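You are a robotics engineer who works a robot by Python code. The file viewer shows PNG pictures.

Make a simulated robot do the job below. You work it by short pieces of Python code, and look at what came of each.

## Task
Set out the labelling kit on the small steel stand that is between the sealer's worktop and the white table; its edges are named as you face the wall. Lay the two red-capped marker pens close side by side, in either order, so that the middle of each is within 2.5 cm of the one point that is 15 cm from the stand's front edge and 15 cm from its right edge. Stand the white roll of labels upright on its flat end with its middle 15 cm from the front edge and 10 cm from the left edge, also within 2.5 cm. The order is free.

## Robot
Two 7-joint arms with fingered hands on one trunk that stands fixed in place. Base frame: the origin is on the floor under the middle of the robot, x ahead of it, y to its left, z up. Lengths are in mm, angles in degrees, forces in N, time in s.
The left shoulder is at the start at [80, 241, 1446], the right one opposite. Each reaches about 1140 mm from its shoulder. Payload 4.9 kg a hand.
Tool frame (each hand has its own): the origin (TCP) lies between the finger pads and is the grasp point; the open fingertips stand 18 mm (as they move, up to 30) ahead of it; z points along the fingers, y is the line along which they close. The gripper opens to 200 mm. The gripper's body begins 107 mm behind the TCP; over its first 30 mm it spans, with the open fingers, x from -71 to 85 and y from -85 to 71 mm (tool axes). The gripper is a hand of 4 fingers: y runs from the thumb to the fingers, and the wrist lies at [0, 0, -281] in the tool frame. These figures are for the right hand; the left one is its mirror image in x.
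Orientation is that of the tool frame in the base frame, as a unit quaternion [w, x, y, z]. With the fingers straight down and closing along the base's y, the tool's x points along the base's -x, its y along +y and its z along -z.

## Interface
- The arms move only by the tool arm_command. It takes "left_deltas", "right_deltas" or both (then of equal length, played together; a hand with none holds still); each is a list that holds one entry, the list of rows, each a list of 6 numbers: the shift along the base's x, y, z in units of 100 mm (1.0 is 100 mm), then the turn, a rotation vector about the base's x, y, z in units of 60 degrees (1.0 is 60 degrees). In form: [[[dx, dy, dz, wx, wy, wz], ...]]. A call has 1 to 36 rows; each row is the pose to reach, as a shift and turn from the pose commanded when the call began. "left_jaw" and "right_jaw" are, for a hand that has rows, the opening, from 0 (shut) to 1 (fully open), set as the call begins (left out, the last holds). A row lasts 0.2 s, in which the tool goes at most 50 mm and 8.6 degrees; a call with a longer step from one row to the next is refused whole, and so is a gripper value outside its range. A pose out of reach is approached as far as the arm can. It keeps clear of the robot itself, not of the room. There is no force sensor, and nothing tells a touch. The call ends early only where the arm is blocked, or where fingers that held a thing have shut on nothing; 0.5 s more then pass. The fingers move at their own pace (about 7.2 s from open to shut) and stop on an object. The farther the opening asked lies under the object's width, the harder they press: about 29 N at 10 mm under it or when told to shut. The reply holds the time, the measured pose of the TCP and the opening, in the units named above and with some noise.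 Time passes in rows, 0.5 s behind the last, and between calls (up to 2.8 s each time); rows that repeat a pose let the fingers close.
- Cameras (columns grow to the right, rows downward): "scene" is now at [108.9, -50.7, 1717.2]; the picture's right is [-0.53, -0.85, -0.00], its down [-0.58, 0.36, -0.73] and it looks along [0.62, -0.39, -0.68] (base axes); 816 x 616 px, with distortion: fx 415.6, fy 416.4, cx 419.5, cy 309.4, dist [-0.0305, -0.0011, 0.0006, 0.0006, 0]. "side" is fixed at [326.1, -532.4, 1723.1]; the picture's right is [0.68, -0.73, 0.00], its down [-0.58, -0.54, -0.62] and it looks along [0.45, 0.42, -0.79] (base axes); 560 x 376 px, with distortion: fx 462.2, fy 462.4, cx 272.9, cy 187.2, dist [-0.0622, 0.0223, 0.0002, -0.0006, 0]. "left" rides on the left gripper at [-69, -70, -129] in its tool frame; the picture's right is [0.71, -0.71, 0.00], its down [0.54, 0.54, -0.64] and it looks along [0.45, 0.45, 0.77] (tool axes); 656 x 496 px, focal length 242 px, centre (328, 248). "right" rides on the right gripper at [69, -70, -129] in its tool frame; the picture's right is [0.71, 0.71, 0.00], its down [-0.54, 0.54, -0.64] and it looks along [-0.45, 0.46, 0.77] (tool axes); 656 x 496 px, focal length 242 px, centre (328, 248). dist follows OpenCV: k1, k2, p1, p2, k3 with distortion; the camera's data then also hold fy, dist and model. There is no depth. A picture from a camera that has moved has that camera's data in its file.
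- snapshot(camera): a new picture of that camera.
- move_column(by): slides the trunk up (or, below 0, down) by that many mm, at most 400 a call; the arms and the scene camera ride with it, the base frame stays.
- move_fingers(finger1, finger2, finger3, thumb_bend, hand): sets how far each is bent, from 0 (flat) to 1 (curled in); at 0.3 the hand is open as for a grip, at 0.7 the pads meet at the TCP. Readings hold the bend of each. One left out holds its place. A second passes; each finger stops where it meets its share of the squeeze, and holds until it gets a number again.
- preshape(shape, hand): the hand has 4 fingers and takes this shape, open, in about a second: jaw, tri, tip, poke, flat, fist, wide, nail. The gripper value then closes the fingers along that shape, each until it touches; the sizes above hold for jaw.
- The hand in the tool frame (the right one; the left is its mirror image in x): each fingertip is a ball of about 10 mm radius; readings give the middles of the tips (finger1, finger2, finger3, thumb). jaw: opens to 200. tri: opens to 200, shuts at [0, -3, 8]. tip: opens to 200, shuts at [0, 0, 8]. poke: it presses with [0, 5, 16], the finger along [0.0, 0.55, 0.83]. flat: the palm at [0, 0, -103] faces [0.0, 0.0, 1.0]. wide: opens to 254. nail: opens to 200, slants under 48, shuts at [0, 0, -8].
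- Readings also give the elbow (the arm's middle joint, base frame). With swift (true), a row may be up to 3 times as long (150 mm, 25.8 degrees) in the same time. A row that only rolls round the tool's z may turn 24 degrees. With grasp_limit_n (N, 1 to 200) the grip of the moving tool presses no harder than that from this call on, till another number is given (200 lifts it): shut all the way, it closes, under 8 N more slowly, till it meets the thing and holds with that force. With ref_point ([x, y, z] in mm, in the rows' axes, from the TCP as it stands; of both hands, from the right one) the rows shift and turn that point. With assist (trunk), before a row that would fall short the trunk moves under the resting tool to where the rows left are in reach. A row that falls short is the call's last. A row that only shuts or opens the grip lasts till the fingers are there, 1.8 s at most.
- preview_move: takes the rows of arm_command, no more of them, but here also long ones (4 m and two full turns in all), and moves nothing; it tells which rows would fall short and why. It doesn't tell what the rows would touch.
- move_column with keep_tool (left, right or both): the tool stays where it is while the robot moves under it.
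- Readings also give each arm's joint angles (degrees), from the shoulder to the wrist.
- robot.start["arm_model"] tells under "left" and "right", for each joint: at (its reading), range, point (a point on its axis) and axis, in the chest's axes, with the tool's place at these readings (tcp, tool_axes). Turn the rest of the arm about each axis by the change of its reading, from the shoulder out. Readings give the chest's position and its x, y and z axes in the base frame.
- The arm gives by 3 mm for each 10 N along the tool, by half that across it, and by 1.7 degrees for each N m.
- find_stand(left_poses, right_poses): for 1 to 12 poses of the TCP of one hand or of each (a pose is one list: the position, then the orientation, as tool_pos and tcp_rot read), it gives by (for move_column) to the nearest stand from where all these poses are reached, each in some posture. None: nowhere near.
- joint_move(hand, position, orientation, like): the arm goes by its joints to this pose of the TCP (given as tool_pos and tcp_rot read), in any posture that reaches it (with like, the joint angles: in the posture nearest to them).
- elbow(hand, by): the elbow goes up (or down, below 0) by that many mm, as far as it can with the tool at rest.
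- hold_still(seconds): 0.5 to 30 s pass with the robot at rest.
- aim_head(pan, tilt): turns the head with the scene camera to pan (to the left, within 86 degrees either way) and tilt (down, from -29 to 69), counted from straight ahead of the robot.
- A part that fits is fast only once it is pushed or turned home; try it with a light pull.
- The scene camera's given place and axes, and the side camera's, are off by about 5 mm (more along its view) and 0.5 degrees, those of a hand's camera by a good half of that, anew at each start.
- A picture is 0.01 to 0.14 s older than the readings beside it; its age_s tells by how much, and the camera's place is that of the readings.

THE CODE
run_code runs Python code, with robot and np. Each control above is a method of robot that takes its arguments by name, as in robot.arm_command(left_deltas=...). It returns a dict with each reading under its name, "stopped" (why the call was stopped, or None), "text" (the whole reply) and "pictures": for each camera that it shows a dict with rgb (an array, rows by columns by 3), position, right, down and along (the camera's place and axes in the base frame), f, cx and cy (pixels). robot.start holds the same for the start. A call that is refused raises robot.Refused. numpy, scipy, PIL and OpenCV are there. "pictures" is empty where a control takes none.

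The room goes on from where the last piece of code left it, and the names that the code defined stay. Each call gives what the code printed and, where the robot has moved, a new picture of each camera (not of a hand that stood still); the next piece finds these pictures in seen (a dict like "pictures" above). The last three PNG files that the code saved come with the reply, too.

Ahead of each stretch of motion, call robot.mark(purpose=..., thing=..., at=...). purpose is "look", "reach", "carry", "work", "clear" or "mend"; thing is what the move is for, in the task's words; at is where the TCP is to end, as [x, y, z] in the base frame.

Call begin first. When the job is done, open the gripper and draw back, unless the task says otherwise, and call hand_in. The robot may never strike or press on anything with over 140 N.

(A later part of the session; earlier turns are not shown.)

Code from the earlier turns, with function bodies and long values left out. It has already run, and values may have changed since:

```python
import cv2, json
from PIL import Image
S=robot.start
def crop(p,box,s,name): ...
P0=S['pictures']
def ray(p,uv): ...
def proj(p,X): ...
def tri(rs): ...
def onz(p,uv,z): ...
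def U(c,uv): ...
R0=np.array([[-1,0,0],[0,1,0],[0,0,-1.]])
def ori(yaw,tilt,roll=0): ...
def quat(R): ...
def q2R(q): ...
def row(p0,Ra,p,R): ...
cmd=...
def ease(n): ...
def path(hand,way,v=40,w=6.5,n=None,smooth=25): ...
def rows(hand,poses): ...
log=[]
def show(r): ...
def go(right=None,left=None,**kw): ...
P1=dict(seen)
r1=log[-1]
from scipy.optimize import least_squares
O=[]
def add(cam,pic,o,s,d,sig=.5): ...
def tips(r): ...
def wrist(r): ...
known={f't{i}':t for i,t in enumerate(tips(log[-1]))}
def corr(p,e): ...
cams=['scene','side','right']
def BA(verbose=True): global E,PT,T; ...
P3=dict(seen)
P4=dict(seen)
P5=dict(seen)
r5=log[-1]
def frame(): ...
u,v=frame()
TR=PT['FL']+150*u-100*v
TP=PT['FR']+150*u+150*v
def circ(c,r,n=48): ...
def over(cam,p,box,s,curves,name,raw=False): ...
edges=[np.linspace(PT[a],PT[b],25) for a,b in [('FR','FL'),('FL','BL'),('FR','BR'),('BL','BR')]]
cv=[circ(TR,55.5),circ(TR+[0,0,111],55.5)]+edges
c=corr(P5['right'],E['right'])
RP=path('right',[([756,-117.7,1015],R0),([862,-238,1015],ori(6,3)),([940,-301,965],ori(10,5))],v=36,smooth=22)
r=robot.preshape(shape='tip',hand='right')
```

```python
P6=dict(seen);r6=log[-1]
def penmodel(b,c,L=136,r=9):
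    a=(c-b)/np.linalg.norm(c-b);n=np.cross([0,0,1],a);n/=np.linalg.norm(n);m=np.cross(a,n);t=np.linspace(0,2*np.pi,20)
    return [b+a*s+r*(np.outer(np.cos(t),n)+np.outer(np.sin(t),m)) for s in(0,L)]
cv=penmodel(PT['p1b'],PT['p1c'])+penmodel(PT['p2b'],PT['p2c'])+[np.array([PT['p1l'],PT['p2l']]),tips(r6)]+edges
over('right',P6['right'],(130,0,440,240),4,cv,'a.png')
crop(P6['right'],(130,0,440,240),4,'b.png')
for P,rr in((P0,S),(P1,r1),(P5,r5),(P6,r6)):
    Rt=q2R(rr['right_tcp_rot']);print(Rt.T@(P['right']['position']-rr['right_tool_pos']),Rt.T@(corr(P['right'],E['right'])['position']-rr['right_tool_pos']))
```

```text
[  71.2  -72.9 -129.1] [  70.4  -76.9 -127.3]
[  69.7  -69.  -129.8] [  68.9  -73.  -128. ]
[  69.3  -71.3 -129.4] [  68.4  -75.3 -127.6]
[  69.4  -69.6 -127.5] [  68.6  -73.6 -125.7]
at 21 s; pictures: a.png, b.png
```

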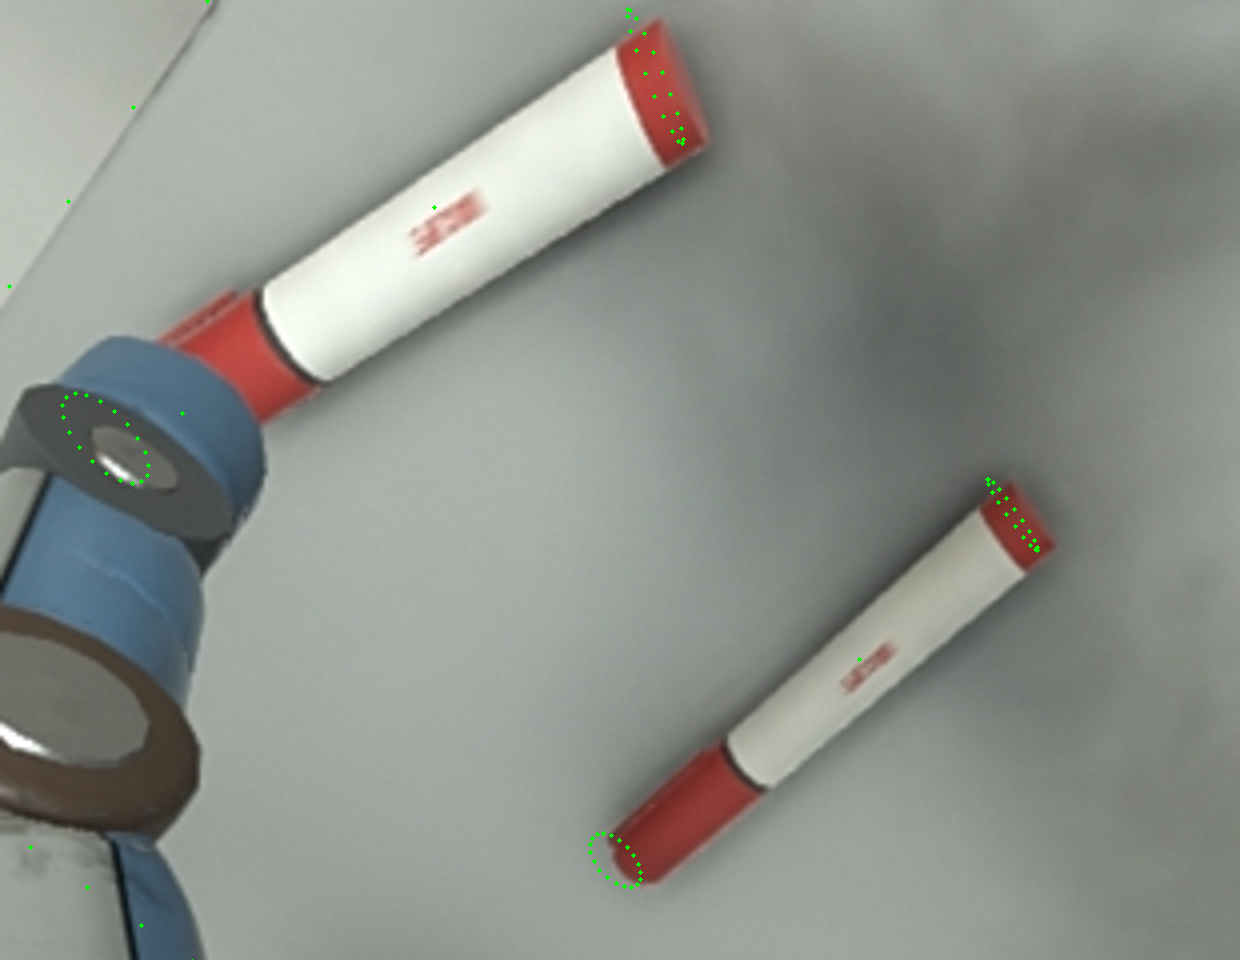

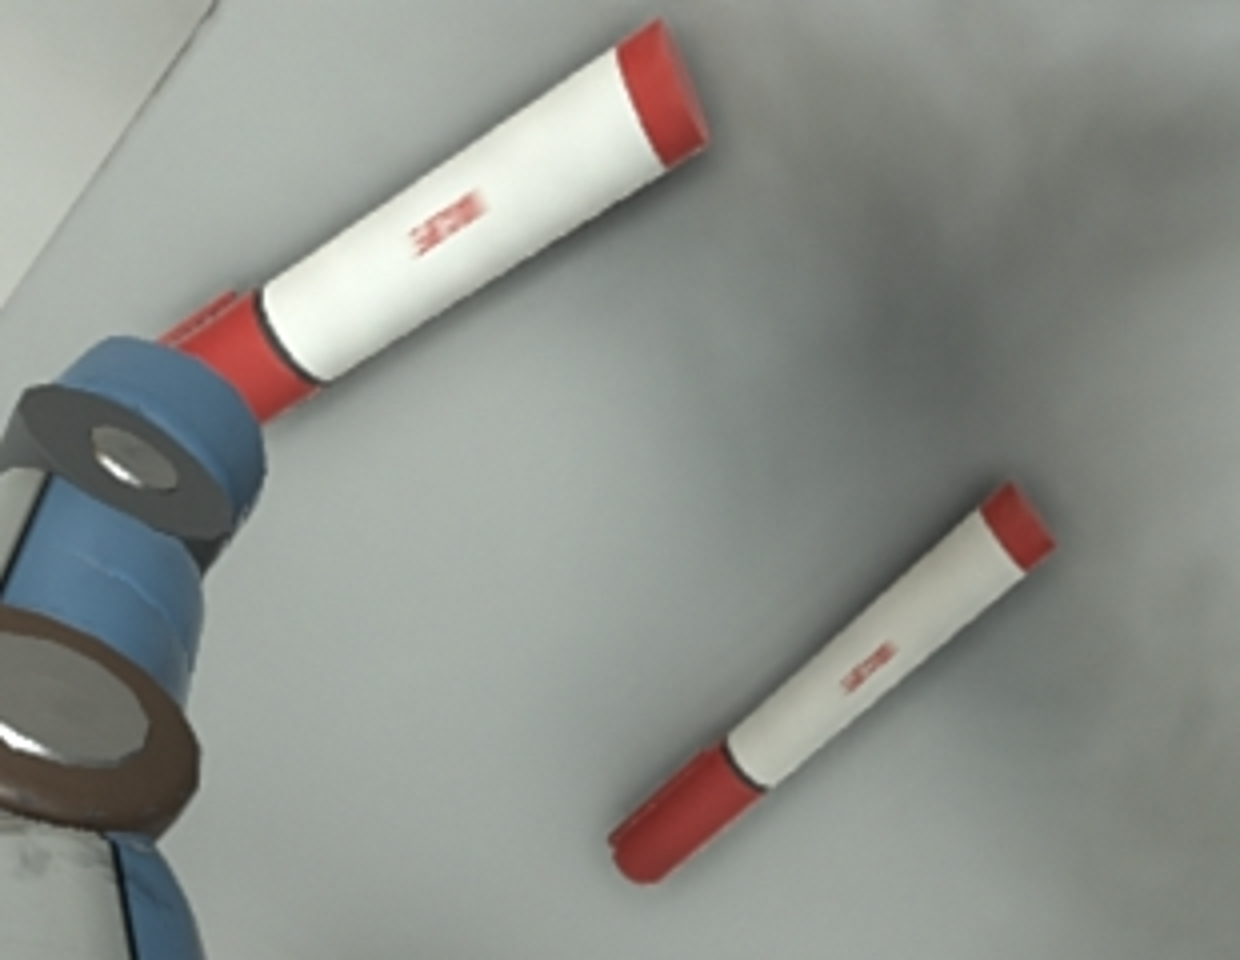

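```python
def avg(cam,n=8):
    rs=[robot.snapshot(camera=cam) for _ in range(n)];ps=[r['pictures'][cam] for r in rs]
    q=dict(ps[-1])
    for k in('position','right','down','along'):q[k]=np.mean([p[k] for p in ps],0)
    q['rgb']=np.mean([p['rgb'] for p in ps],0).round().astype(np.uint8)
    print(cam,'sd',np.round(np.std([p['position'] for p in ps],0),2).tolist(),np.round(np.degrees(np.std([p['right'] for p in ps],0)),2).tolist(),list(rs[-1].keys()))
    return q,rs
A6,rs=avg('right')
print(A6['position'],P6['right']['position'],np.round(A6['right']-P6['right']['right'],4).tolist(),np.round(A6['along']-P6['right']['along'],4).tolist())
print(np.abs(A6['rgb'].astype(float)-P6['right']['rgb']).mean())
crop(A6,(130,0,440,240),4,'a.png');crop(P4['right'],(40,0,200,190),5,'b.png');crop(P5['right'],(0,110,120,270),6,'c.png')
```

```text
right sd [0.0, 0.0, 0.0] [0.0, 0.0, 0.0] ['stopped', 'text', 'taken', 'pictures']
[ 871.4 -383.7 1087.2] [ 871.4 -383.7 1087.2] [0.0, -0.0, -0.0] [0.0, 0.0, -0.0]
3.432030430435353
at 21 s; pictures: a.png, b.png, c.png
```

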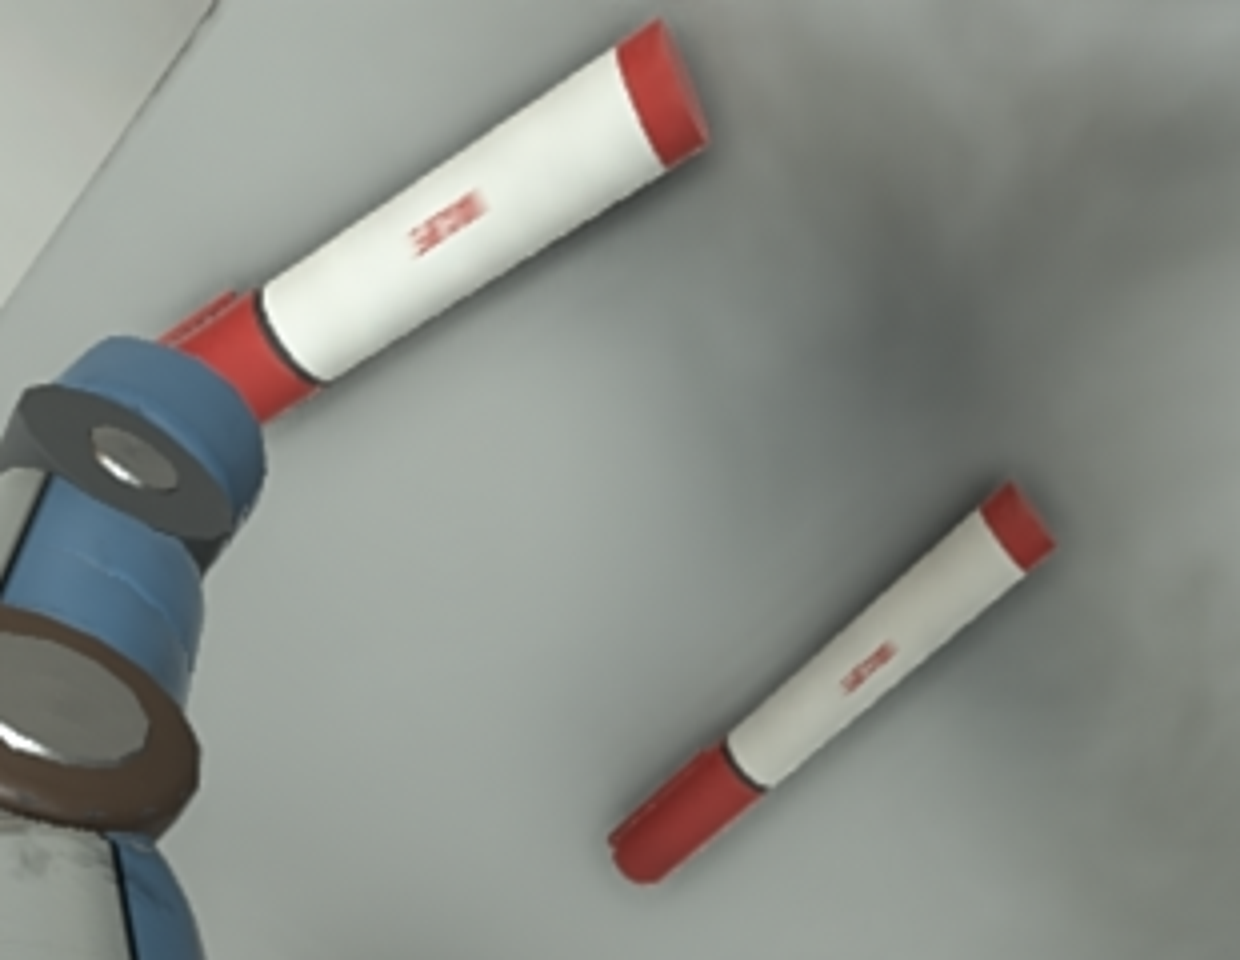

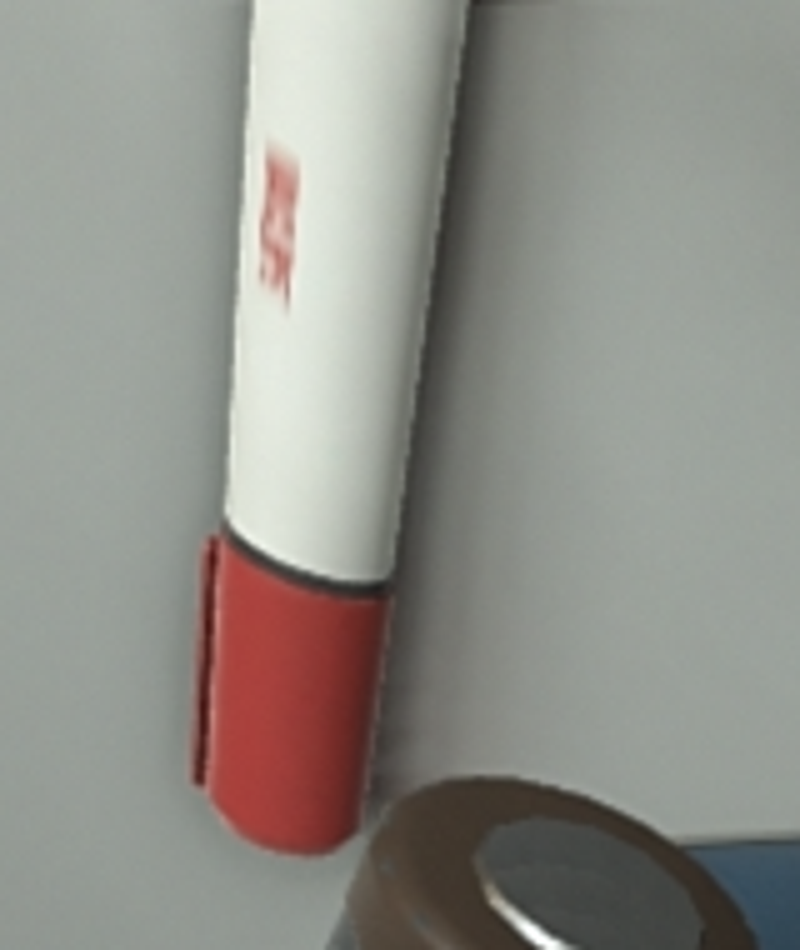

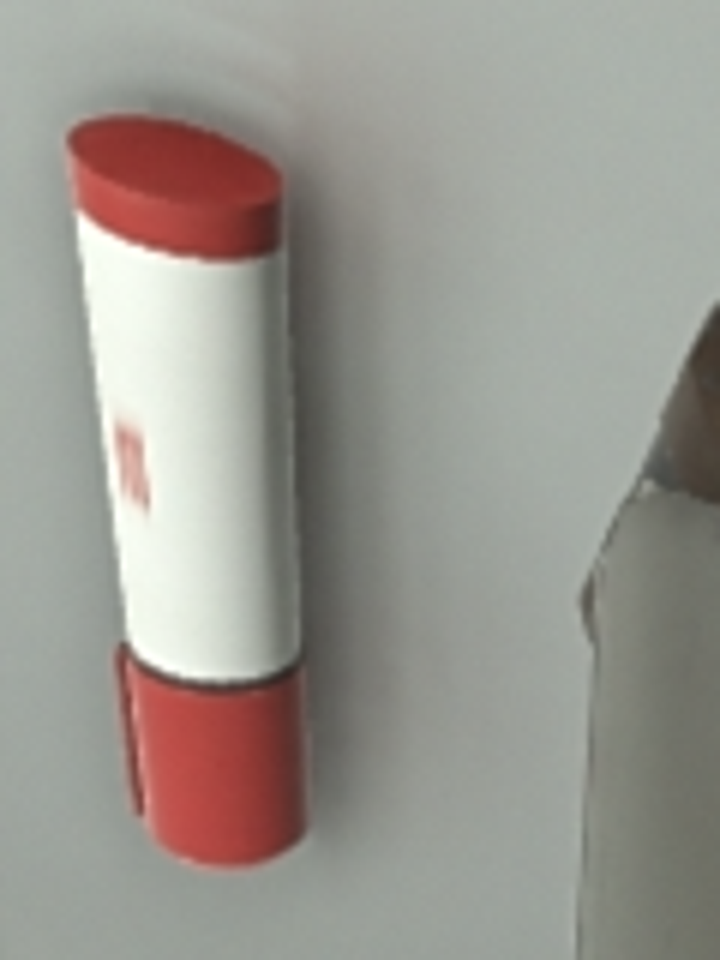

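```python
add('right',P6['right'],(130,0),4,dict(p1l=(868,668),p2l=(447,224),p1b=(1035,513),p2b=(686,80),p1c=(637,860)),.5)
add('right',P4['right'],(40,0),5,dict(p1l=(279,220)),.8)
add('right',P5['right'],(0,110),6,dict(p1l=(132,462),p1b=(175,162)),.6)
add('right',P5['right'],(0,0),2,dict(FL=(1086,307)),.6)
add('right',P3['right'],(0,0),1,dict(roll=(333.5,282)),.8)
def BA2():
    global E,PT,T,EP
    names=sorted({o[2] for o in O}-{'FR','FL','BL','BR'}-set(known))
    init=[tri([ray(o[1],o[3]) for o in O if o[2]==k])[0] for k in names]
    pics=list({id(o[1]):(o[0],o[1]) for o in O}.items());m=24+3*len(names)
    def unpack(x):
        E={c:x[6*i:6*i+6] for i,c in enumerate(cams)};t=x[18:24]
        a=np.radians(t[3]);u=np.array([np.cos(a),np.sin(a),0]);v=np.array([-u[1],u[0],0]);F=t[:3]
        P=dict(FR=F,FL=F+v*t[4],BR=F+u*t[5],BL=F+u*t[5]+v*t[4],**known)
        P.update({k:x[24+3*i:27+3*i] for i,k in enumerate(names)})
        return E,P,t,{k:x[m+6*i:m+6*i+6] for i,(k,_) in enumerate(pics)}
    def res(x):
        E,P,t,EP=unpack(x);C={k:corr(p,E[c]+EP[k]) for k,(c,p) in pics}
        r=[(proj(C[id(p)],P[k])[0]-uv)/s for c,p,k,uv,s in O]
        r+=[E['scene']/[4,4,7,.4,.4,.4],E['side']/[4,4,7,.4,.4,.4],E['right']/[1.5,2,3,.25,.25,.25]]
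        r+=[EP[k]/{'right':[1,1,1,.12,.12,.12],'scene':[.5,.5,.5,.06,.06,.06],'side':[.01]*6}[c] for k,(c,p) in pics]
        return np.concatenate(r)
    s=least_squares(res,np.r_[np.zeros(18),608,-455,855,0,440,580,np.ravel(init),np.zeros(6*len(pics))],loss='soft_l1',x_scale='jac')
    E,PT,T,EP=unpack(s.x);sd=np.sqrt(np.diag(np.linalg.inv(s.jac.T@s.jac)))
    print('rms',np.sqrt(np.mean(s.fun**2)));print({c:np.round(e,2).tolist() for c,e in E.items()});print('table',T,sd[18:24])
    for k in ['FR','FL']+names:print(k,PT[k])
    for o,rr in zip(O,s.fun[:2*len(O)].reshape(-1,2)):
        if np.abs(rr).max()>2:print('outlier',o[0],o[2],rr)
BA2()
for k in '12':
    d=PT[f'p{k}c']-PT[f'p{k}b'];print(k,(PT[f'p{k}c']+PT[f'p{k}b'])/2,np.linalg.norm(d),np.degrees(np.arctan2(d[1],d[0])))
```

```text
rms 0.5018131390447899
{'scene': [0.69, 0.24, -3.37, -0.25, 0.26, 0.02], 'side': [0.86, 2.3, -1.74, -0.25, 0.03, 0.12], 'right': [-0.61, -2.59, -0.98, -0.12, 0.2, -0.31]}
table [ 604.6 -457.   856.6    0.1  439.5  567.7] [2.  1.6 1.9 0.2 1.5 2.4]
FR [ 604.6 -457.   856.6]
FL [604.2 -17.5 856.6]
p1b [ 878.4 -310.5  867.3]
p1c [1009.1 -287.6  866.4]
p1l [ 923.1 -303.9  875. ]
p2b [ 897.4 -404.1  868.4]
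p2c [1027.5 -427.   866.4]
p2l [ 942.8 -413.3  874. ]
roll [ 895.6 -136.6  968.1]
outlier right p2b [2.1 0.2]
1 [ 943.7 -299.1  866.9] 132.6851900569713 9.937115365861358
2 [ 962.4 -415.6  867.4] 132.1380897612387 -9.97311712747115
at 21 s; pictures: none, as the robot has not moved
```

```python
robot.mark(purpose='reach',thing='nearer red-capped marker pen',at=[945,-300,875])
r=go(right=path('right',[([946,-300,900],ori(10,5))],n=27),right_jaw=0.2)
```

```text
stopped: None
clock 30.1
right_tool_pos [943.8, -300.0, 900.5]
right_tcp_rot [0.043, -0.09, 0.995, 0.006]
right_width 40.3
right_bend [0.0, 0.62, 0.0, 0.62]
right_fingertips [[143.5, 0.7, -10.7], [-0.1, 30.9, 7.2], [-144.4, -0.3, -12.0], [-0.1, -30.0, 7.0]]
right_joint angles [23.1, 88.2, -82.9, 39.7, 82.8, -88.1, -84.0]
right_elbow [509.1, -380.2, 1167.5]
left_tool_pos [398.6, 124.4, 891.2]
left_elbow [153.9, -164.9, 1000.3]
chest position [5.3, -2.9, 1176.3]
at 30 s; pictures: scene, right, side
```

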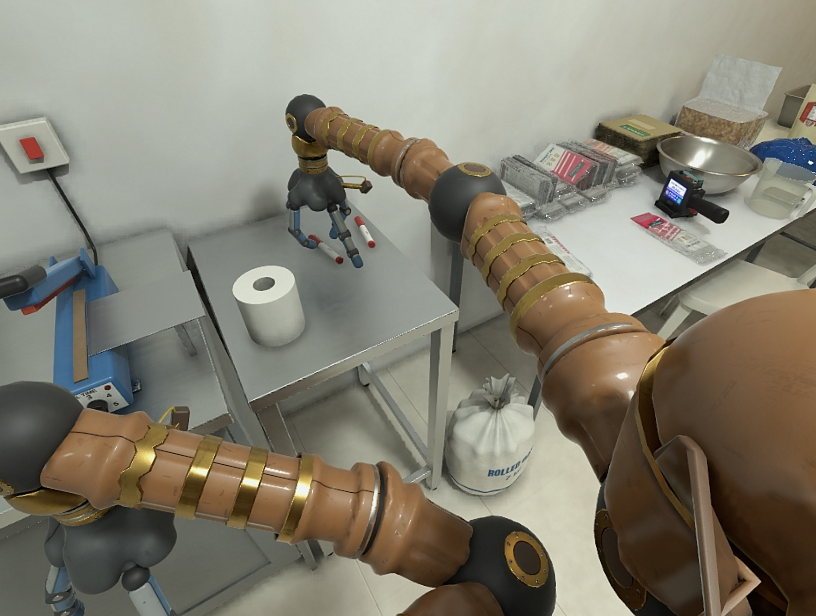

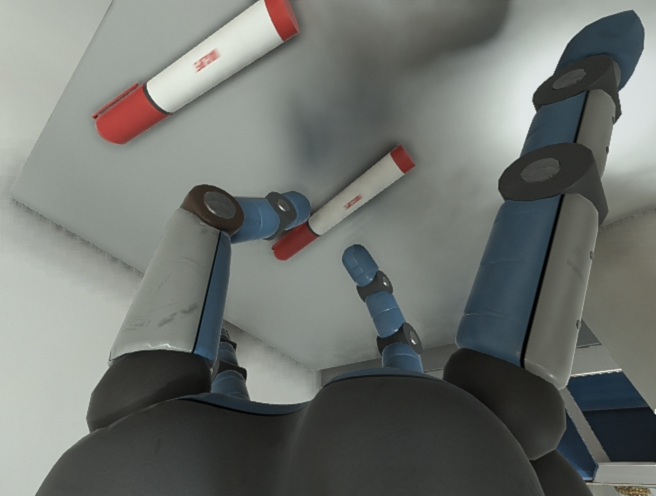

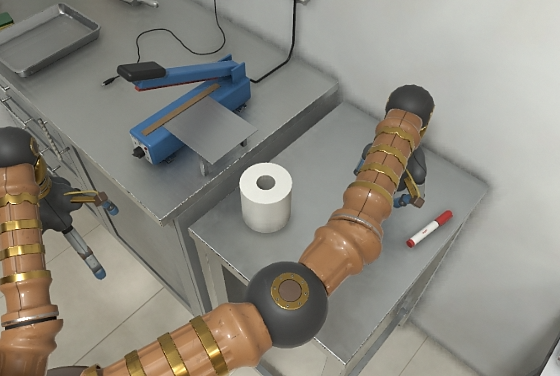

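```python
P7=dict(seen);r7=log[-1]
def ball(c,p,r=10):
    d=c-p['position'];d/=np.linalg.norm(d);a=np.cross(d,[0,0,1]);a/=np.linalg.norm(a);b=np.cross(d,a);t=np.linspace(0,2*np.pi,16)
    return c+r*(np.outer(np.cos(t),a)+np.outer(np.sin(t),b))
cv=penmodel(PT['p1b'],PT['p1c'],132,8.5)+[np.array([PT['p1l'],PT['p2l']])]
over('right',P7['right'],(230,125,440,325),5,cv+[ball(t,P7['right']) for t in tips(r7)],'a.png')
over('scene',P7['scene'],(275,185,395,285),9,[ball(t,P7['scene']) for t in tips(r7)],'b.png')
crop(P7['right'],(70,0,320,160),5,'c.png')
print(tips(r7))
```

```text
[[ 802.1 -325.1  898.7]
 [ 939.  -269.4  893.5]
 [1084.4 -274.7  925. ]
 [ 949.9 -329.4  893.4]]
at 30 s; pictures: a.png, b.png, c.png
```

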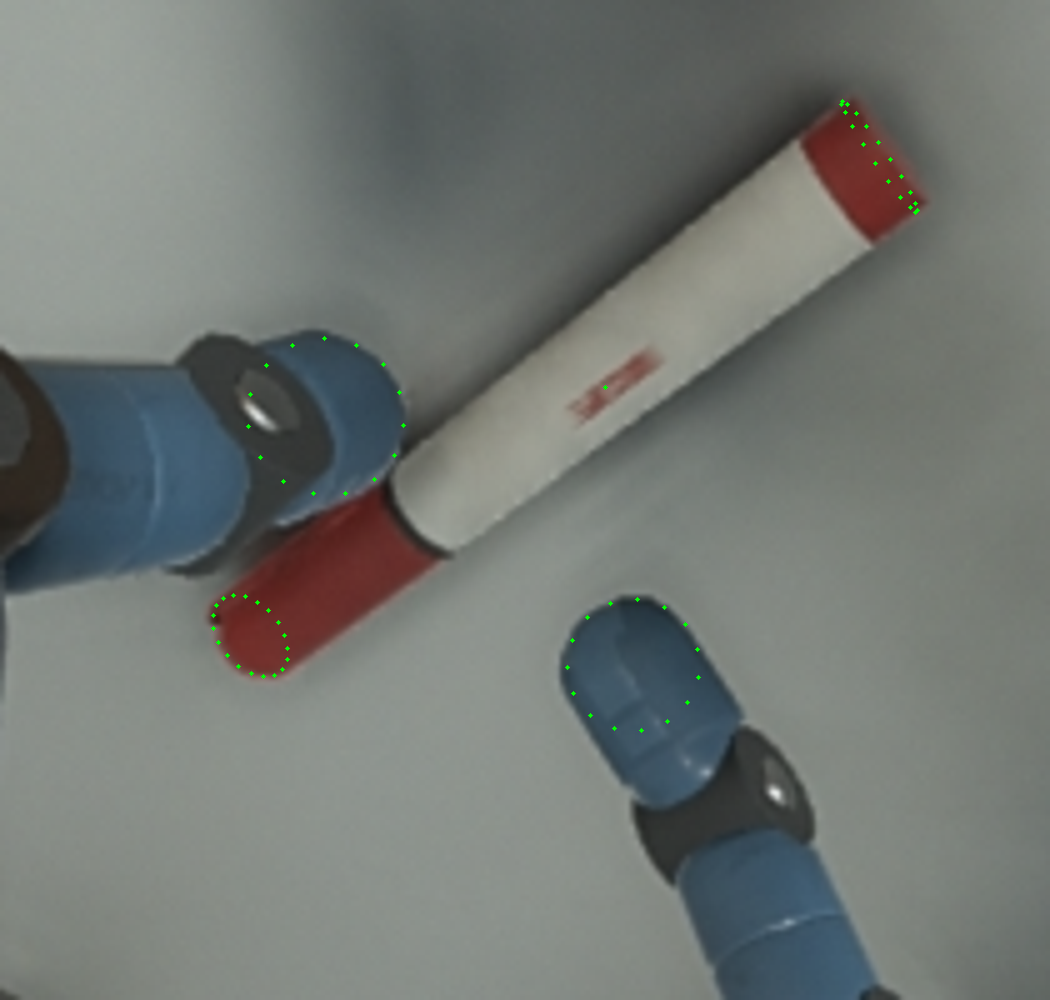

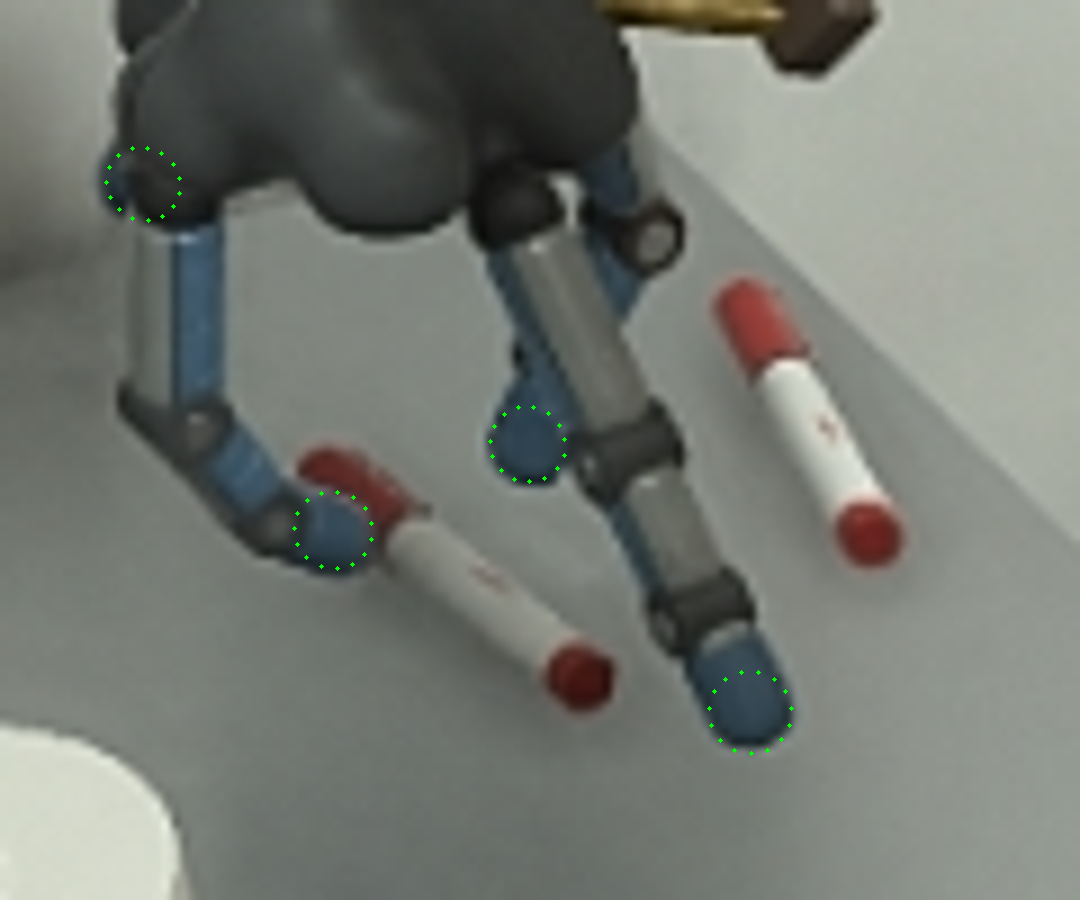

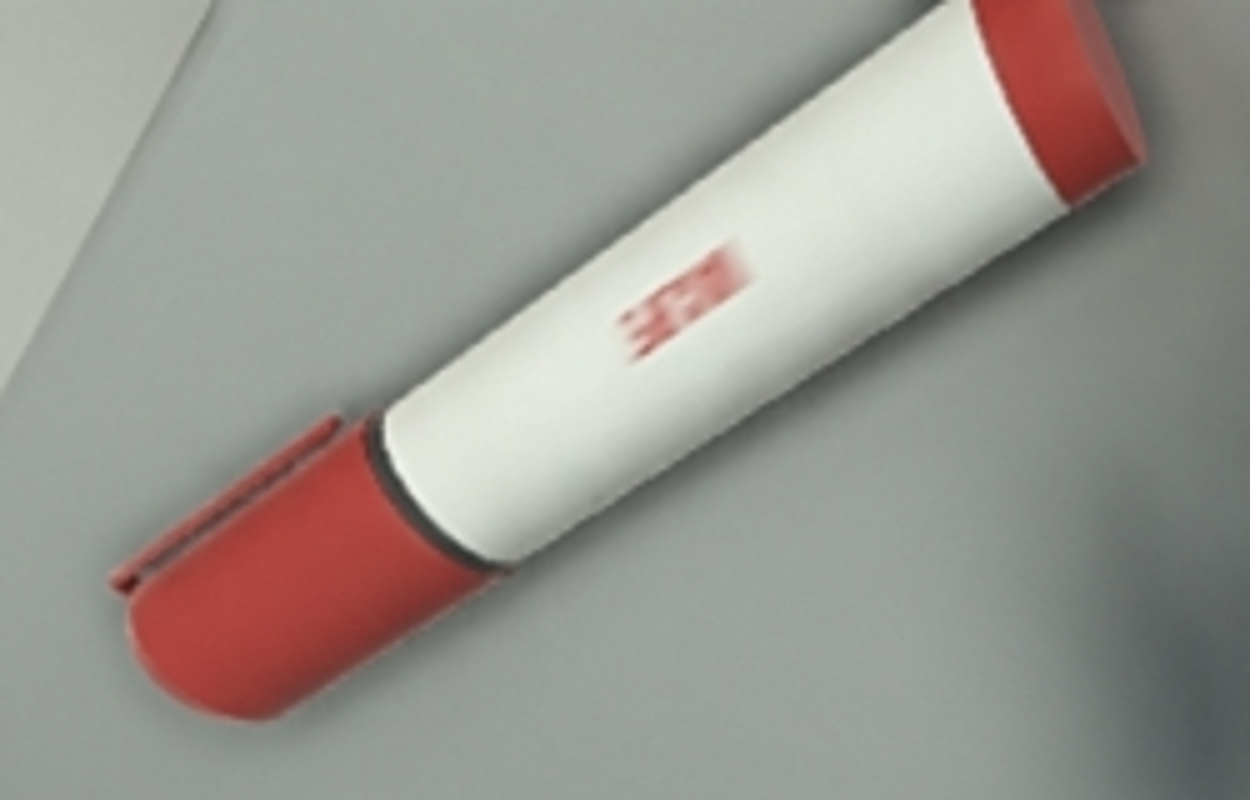

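```python
robot.mark(purpose='reach',thing='nearer red-capped marker pen',at=[945,-300,875])
r=go(right=path('right',[([946,-299.7,874.3],ori(10,5))],n=5),right_jaw=0.16)
r=go(right=[tuple(cmd['right'])],right_jaw=0.0,grasp_limit_n=8);print(tips(r))
```

```text
stopped: None
clock 31.5
right_tool_pos [944.1, -299.5, 878.7]
right_tcp_rot [0.043, -0.09, 0.995, 0.005]
right_width 31.7
right_bend [0.0, 0.65, 0.0, 0.64]
right_fingertips [[145.3, -0.4, -13.1], [-0.4, 21.8, 7.0], [-143.7, 0.2, -10.5], [-0.6, -23.0, 5.7]]
right_joint angles [23.0, 86.5, -82.8, 39.4, 81.7, -86.7, -84.3]
right_elbow [508.6, -378.3, 1152.5]
left_tool_pos [398.3, 124.6, 891.3]
left_elbow [153.9, -164.9, 1000.3]
chest position [4.7, -2.4, 1177.6]
stopped: None
clock 33.2
right_tool_pos [944.3, -302.0, 878.1]
right_tcp_rot [0.042, -0.09, 0.995, 0.003]
right_width 17.2
right_bend [0.14, 0.68, 0.16, 0.66]
right_fingertips [[132.2, -0.4, -1.9], [0.3, 14.4, 6.8], [-131.1, -0.1, -1.6], [-0.2, -16.6, 6.9]]
right_joint angles [22.9, 86.5, -82.8, 39.2, 81.7, -86.7, -84.4]
right_elbow [508.9, -376.9, 1155.8]
left_tool_pos [398.5, 124.6, 891.3]
left_elbow [153.9, -164.9, 1000.3]
chest position [4.6, -2.5, 1177.4]
[[ 814.6 -326.1  868.9]
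 [ 942.  -287.8  871.3]
 [1072.7 -278.7  890.7]
 [ 948.  -318.2  871.3]]
at 33 s; pictures: scene, right, side
```

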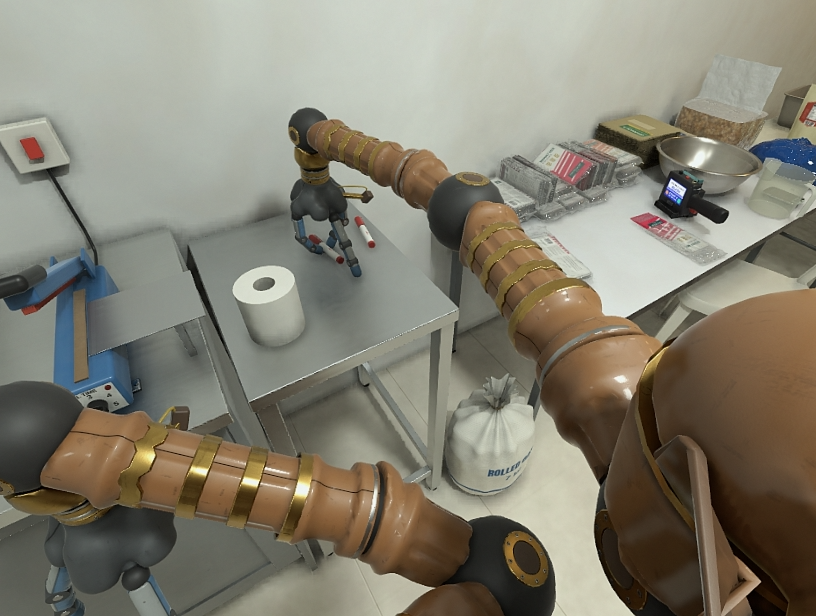

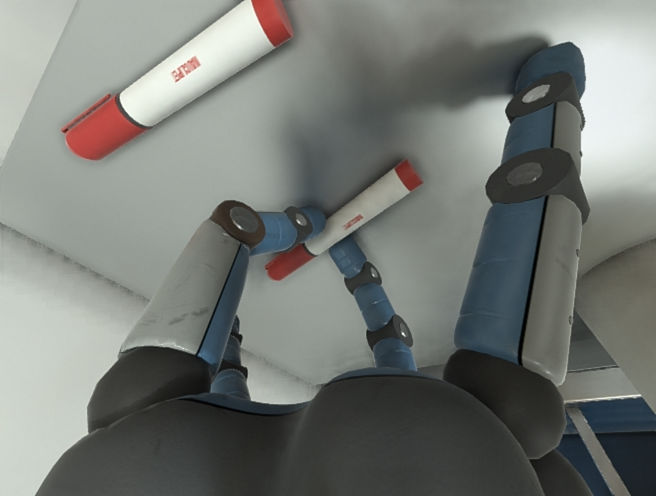

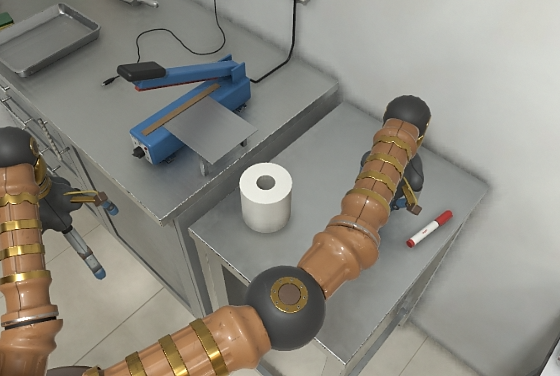

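```python
P8=dict(seen);r8=log[-1]
cv=penmodel(PT['p1b'],PT['p1c'],132,8.5)+[np.array([PT['p1l'],PT['p2l']])]
over('right',P8['right'],(230,125,440,325),5,cv+[ball(t,P8['right']) for t in tips(r8)],'a.png')
crop(P8['scene'],(275,195,395,295),9,'b.png')
u,v=frame();TR=PT['FL']+150*u-100*v;TP=PT['FR']+150*u+150*v;print(TR,TP)
print(r8['text'])
```

```text
[ 754.3 -117.3  856.6] [ 754.5 -306.9  856.6]
clock: 33.2
left_tool_pos: [398.5, 124.6, 891.3]
left_tcp_rot: [-0.001, 0.001, 1.0, 0.001]
left_width: 199.8
left_shape: jaw
left_bend: [0.3, 0.3, 0.3, 0.3]
left_fingertips: [[-110.3, 0.3, 7.8], [0.1, 110.4, 8.0], [110.9, 0.6, 8.3], [0.5, -109.8, 8.7]]
left_joint angles: [94.9, -66.0, -100.2, 145.7, -83.8, -115.2, 33.0]
left_elbow: [153.9, -164.9, 1000.3]
right_tool_pos: [944.3, -302.0, 878.1]
right_tcp_rot: [0.042, -0.09, 0.995, 0.003]
right_width: 17.2
right_shape: tip
right_bend: [0.14, 0.68, 0.16, 0.66]
right_fingertips: [[132.2, -0.4, -1.9], [0.3, 14.4, 6.8], [-131.1, -0.1, -1.6], [-0.2, -16.6, 6.9]]
right_joint angles: [22.9, 86.5, -82.8, 39.2, 81.7, -86.7, -84.4]
right_elbow: [508.9, -376.9, 1155.8]
right joints allow a turn about the tool's z of: [260.0, -80.0]
trunk travel left (down, up): [-194.0, 646.0]
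chest position: [4.6, -2.5, 1177.4]
chest axes: [[1.0, 0.0, -0.0039], [0.0, 1.0, 0.0018], [0.0039, -0.0018, 1.0]]
head pan, tilt: [-31.9, 42.5]
at 33 s; pictures: a.png, b.png
```

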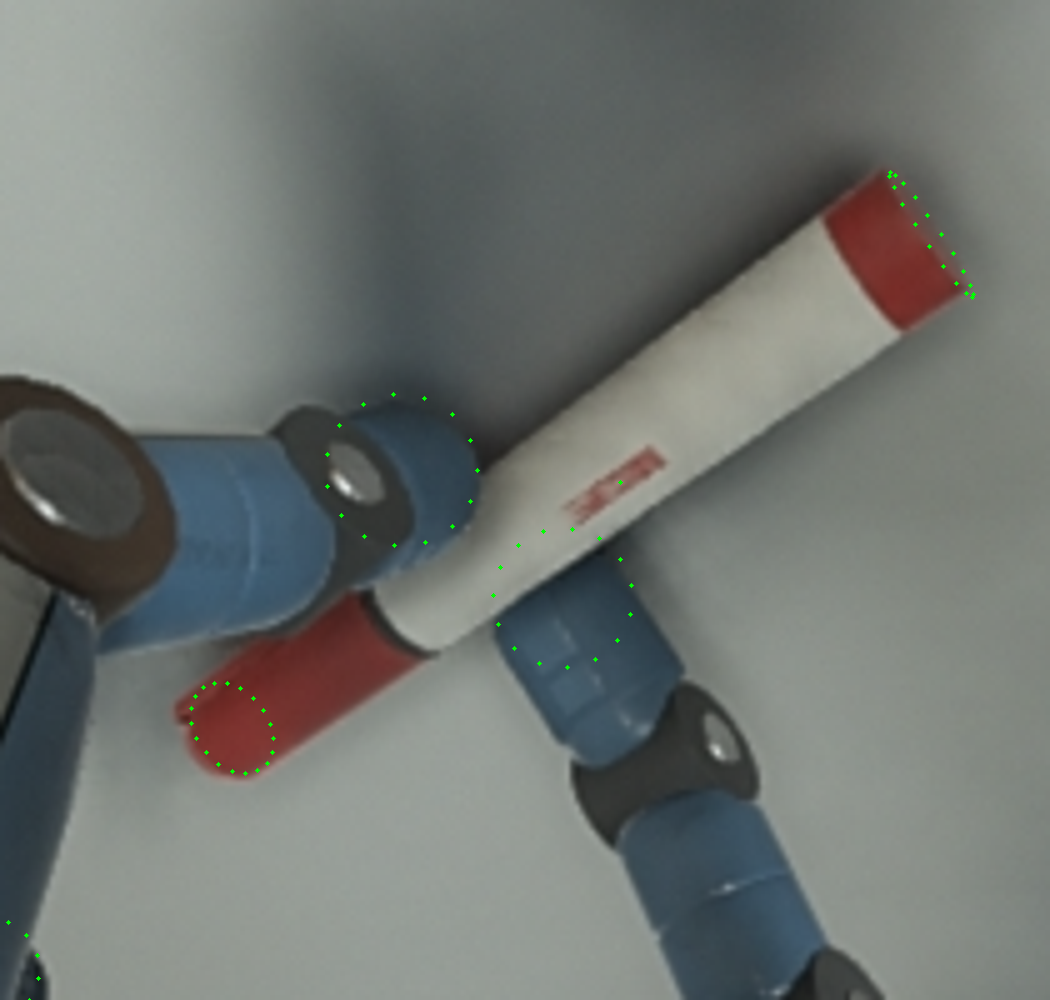

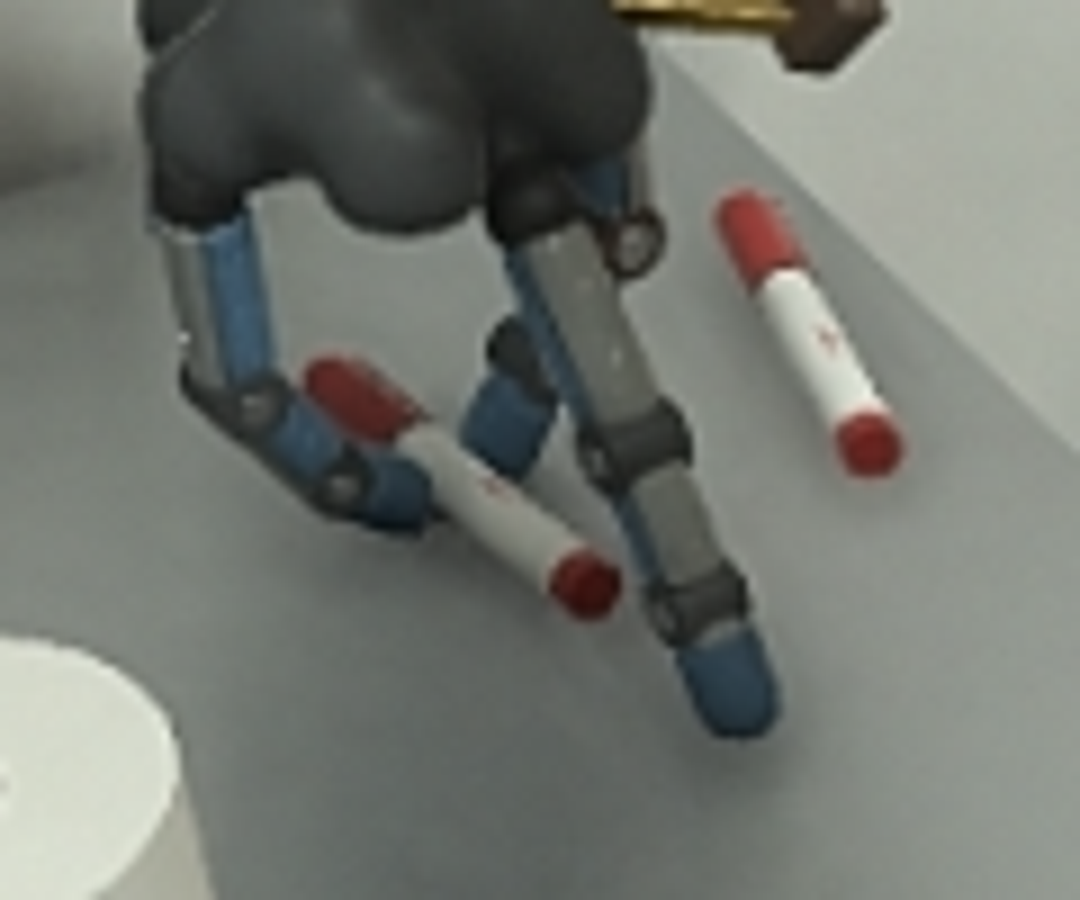

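```python
robot.mark(purpose='carry',thing='nearer red-capped marker pen',at=[755,-296,877])
RP=path('right',[([945,-299.7,905],ori(10,5)),([755.5,-296,905],ori(0,4)),([755.5,-296,876.5],ori(0,4))],v=24,smooth=14)
pv=robot.preview_move(right_deltas=rows('right',RP))['text'];print(pv)
assert pv.startswith('every')
r=go(right=RP);print(tips(r))
```

```text
every row is in reach
right fingertips at the last pose, as now bent (base frame): [[621.0, -296.0, 871.0], [754.0, -281.0, 871.0], [883.0, -295.0, 889.0], [754.0, -312.0, 871.0]]
stopped: None
clock 37.0
right_tool_pos [752.0, -296.1, 879.3]
right_tcp_rot [0.028, -0.004, 1.0, 0.001]
right_width 15.6
right_bend [0.26, 0.68, 0.26, 0.67]
right_fingertips [[116.1, 0.2, 5.7], [0.3, 14.4, 6.8], [-115.4, 0.0, 5.6], [-0.2, -16.6, 6.9]]
right_joint angles [48.6, 83.4, -84.8, 92.7, 81.2, -92.9, -47.1]
right_elbow [407.4, -546.6, 1131.3]
left_tool_pos [398.7, 124.6, 891.1]
left_elbow [154.9, -163.4, 1001.7]
chest position [5.3, -3.2, 1175.8]
[[ 636.4 -296.8  867.1]
 [ 752.  -281.7  872.5]
 [ 867.5 -295.2  880.2]
 [ 752.7 -312.7  872.4]]
at 37 s; pictures: scene, right, side
```

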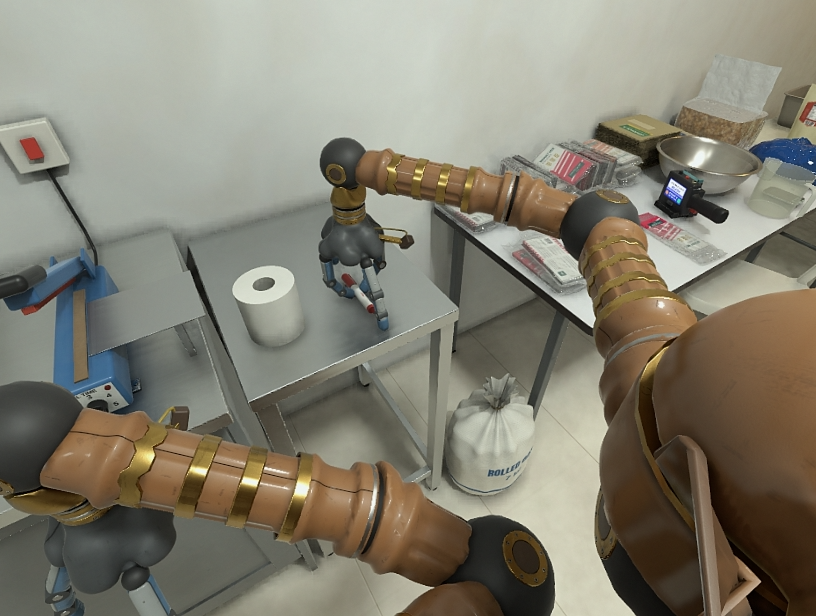

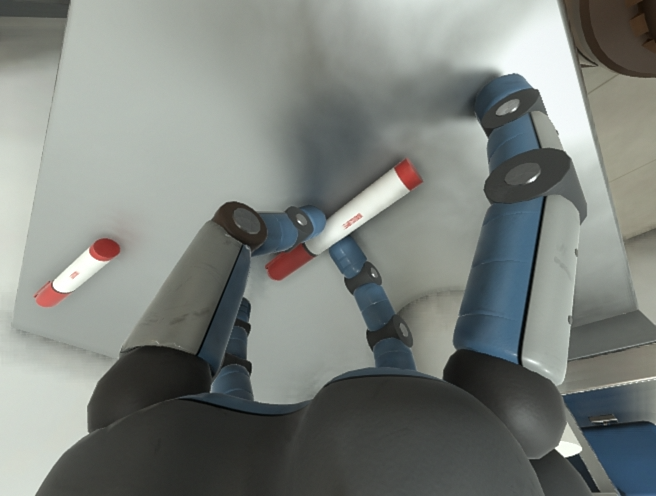

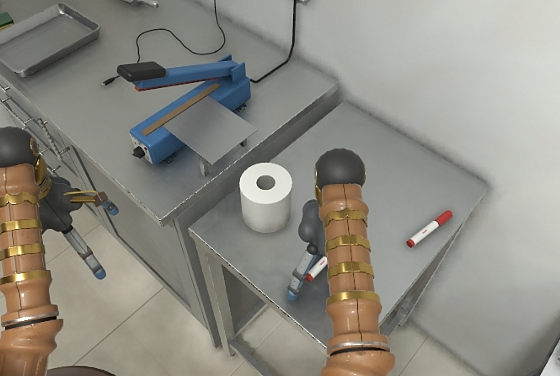

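```python
P9=dict(seen);r9=log[-1]
robot.mark(purpose='clear',thing='nearer red-capped marker pen',at=[755,-296,877])
r=go(right=[tuple(cmd['right'])],right_jaw=0.19);print(tips(r))
```

```text
stopped: None
clock 38.7
right_tool_pos [751.8, -296.5, 878.9]
right_tcp_rot [0.034, -0.002, 0.999, 0.002]
right_width 39.5
right_bend [0.0, 0.62, 0.0, 0.62]
right_fingertips [[145.4, -1.0, -12.4], [0.8, 28.7, 7.2], [-145.0, -0.1, -12.6], [-0.7, -29.0, 8.1]]
right_joint angles [48.9, 83.3, -84.9, 93.3, 80.7, -92.5, -46.7]
right_elbow [403.6, -550.4, 1130.2]
left_tool_pos [398.6, 124.5, 891.2]
left_elbow [154.9, -163.4, 1001.7]
chest position [5.1, -3.3, 1175.8]
[[ 605.9 -298.1  881.4]
 [ 751.4 -267.8  871.8]
 [ 895.6 -296.1  901.3]
 [ 753.2 -325.5  870.8]]
at 39 s; pictures: scene, right, side
```

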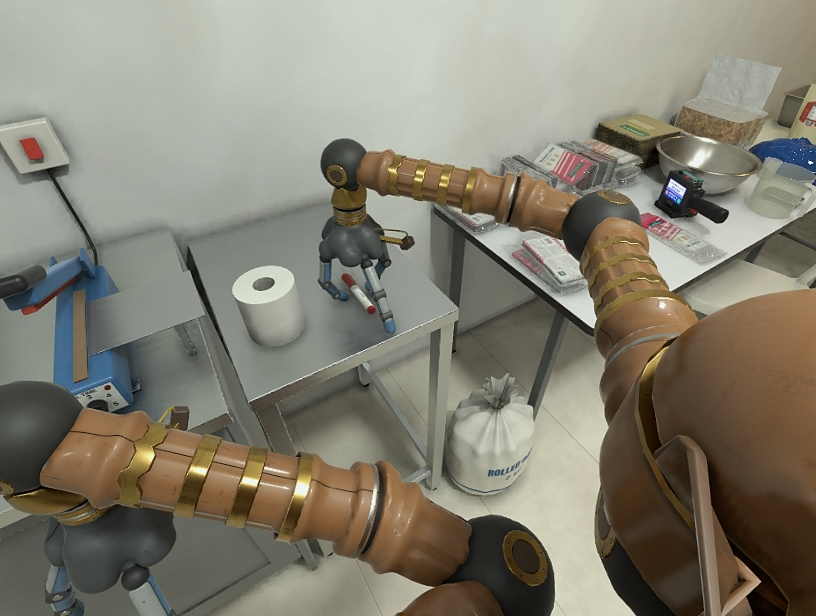

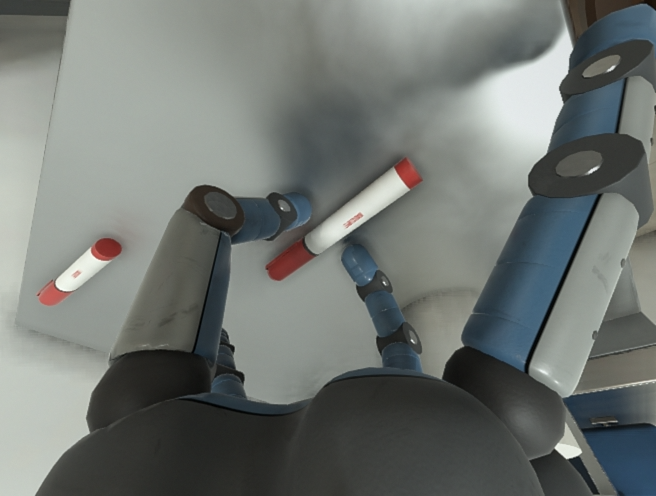

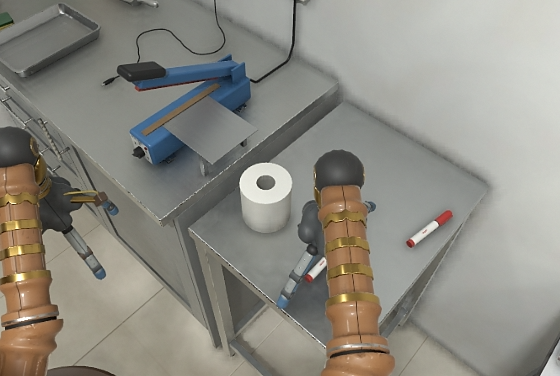

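```python
P10=dict(seen);r10=log[-1]
robot.mark(purpose='reach',thing='farther red-capped marker pen',at=[946,-413,877])
RP=path('right',[([755.5,-296,918],ori(0,4)),([940,-410,918],ori(-10,6.3)),([948,-413.3,899],ori(-10,6.5))],v=32,smooth=16)
pv=robot.preview_move(right_deltas=rows('right',RP+[(np.array([948,-413.3,875.]),ori(-10,6.5))]))['text'];print(pv)
assert pv.startswith('every')
r=go(right=RP);print(tips(r))
```

```text
every row is in reach
right fingertips at the last pose, as now bent (base frame): [[802.0, -388.0, 873.0], [951.0, -385.0, 869.0], [1086.0, -437.0, 905.0], [942.0, -442.0, 869.0]]
stopped: None
clock 42.0
right_tool_pos [946.8, -412.3, 900.7]
right_tcp_rot [0.055, 0.084, 0.995, -0.004]
right_width 37.7
right_bend [0.0, 0.62, 0.0, 0.62]
right_fingertips [[146.3, -0.3, -13.0], [0.8, 28.7, 7.2], [-146.0, 0.2, -12.7], [0.0, -29.0, 9.1]]
right_joint angles [27.2, 88.1, -81.2, 33.8, 79.8, -87.0, -74.3]
right_elbow [495.6, -408.9, 1167.8]
left_tool_pos [398.6, 124.4, 891.2]
left_elbow [156.5, -168.0, 1003.8]
chest position [4.6, -2.3, 1175.7]
[[ 802.  -388.   897.5]
 [ 951.6 -384.   893.5]
 [1088.5 -436.2  929.4]
 [ 942.9 -441.   891.6]]
at 42 s; pictures: scene, right, side
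```

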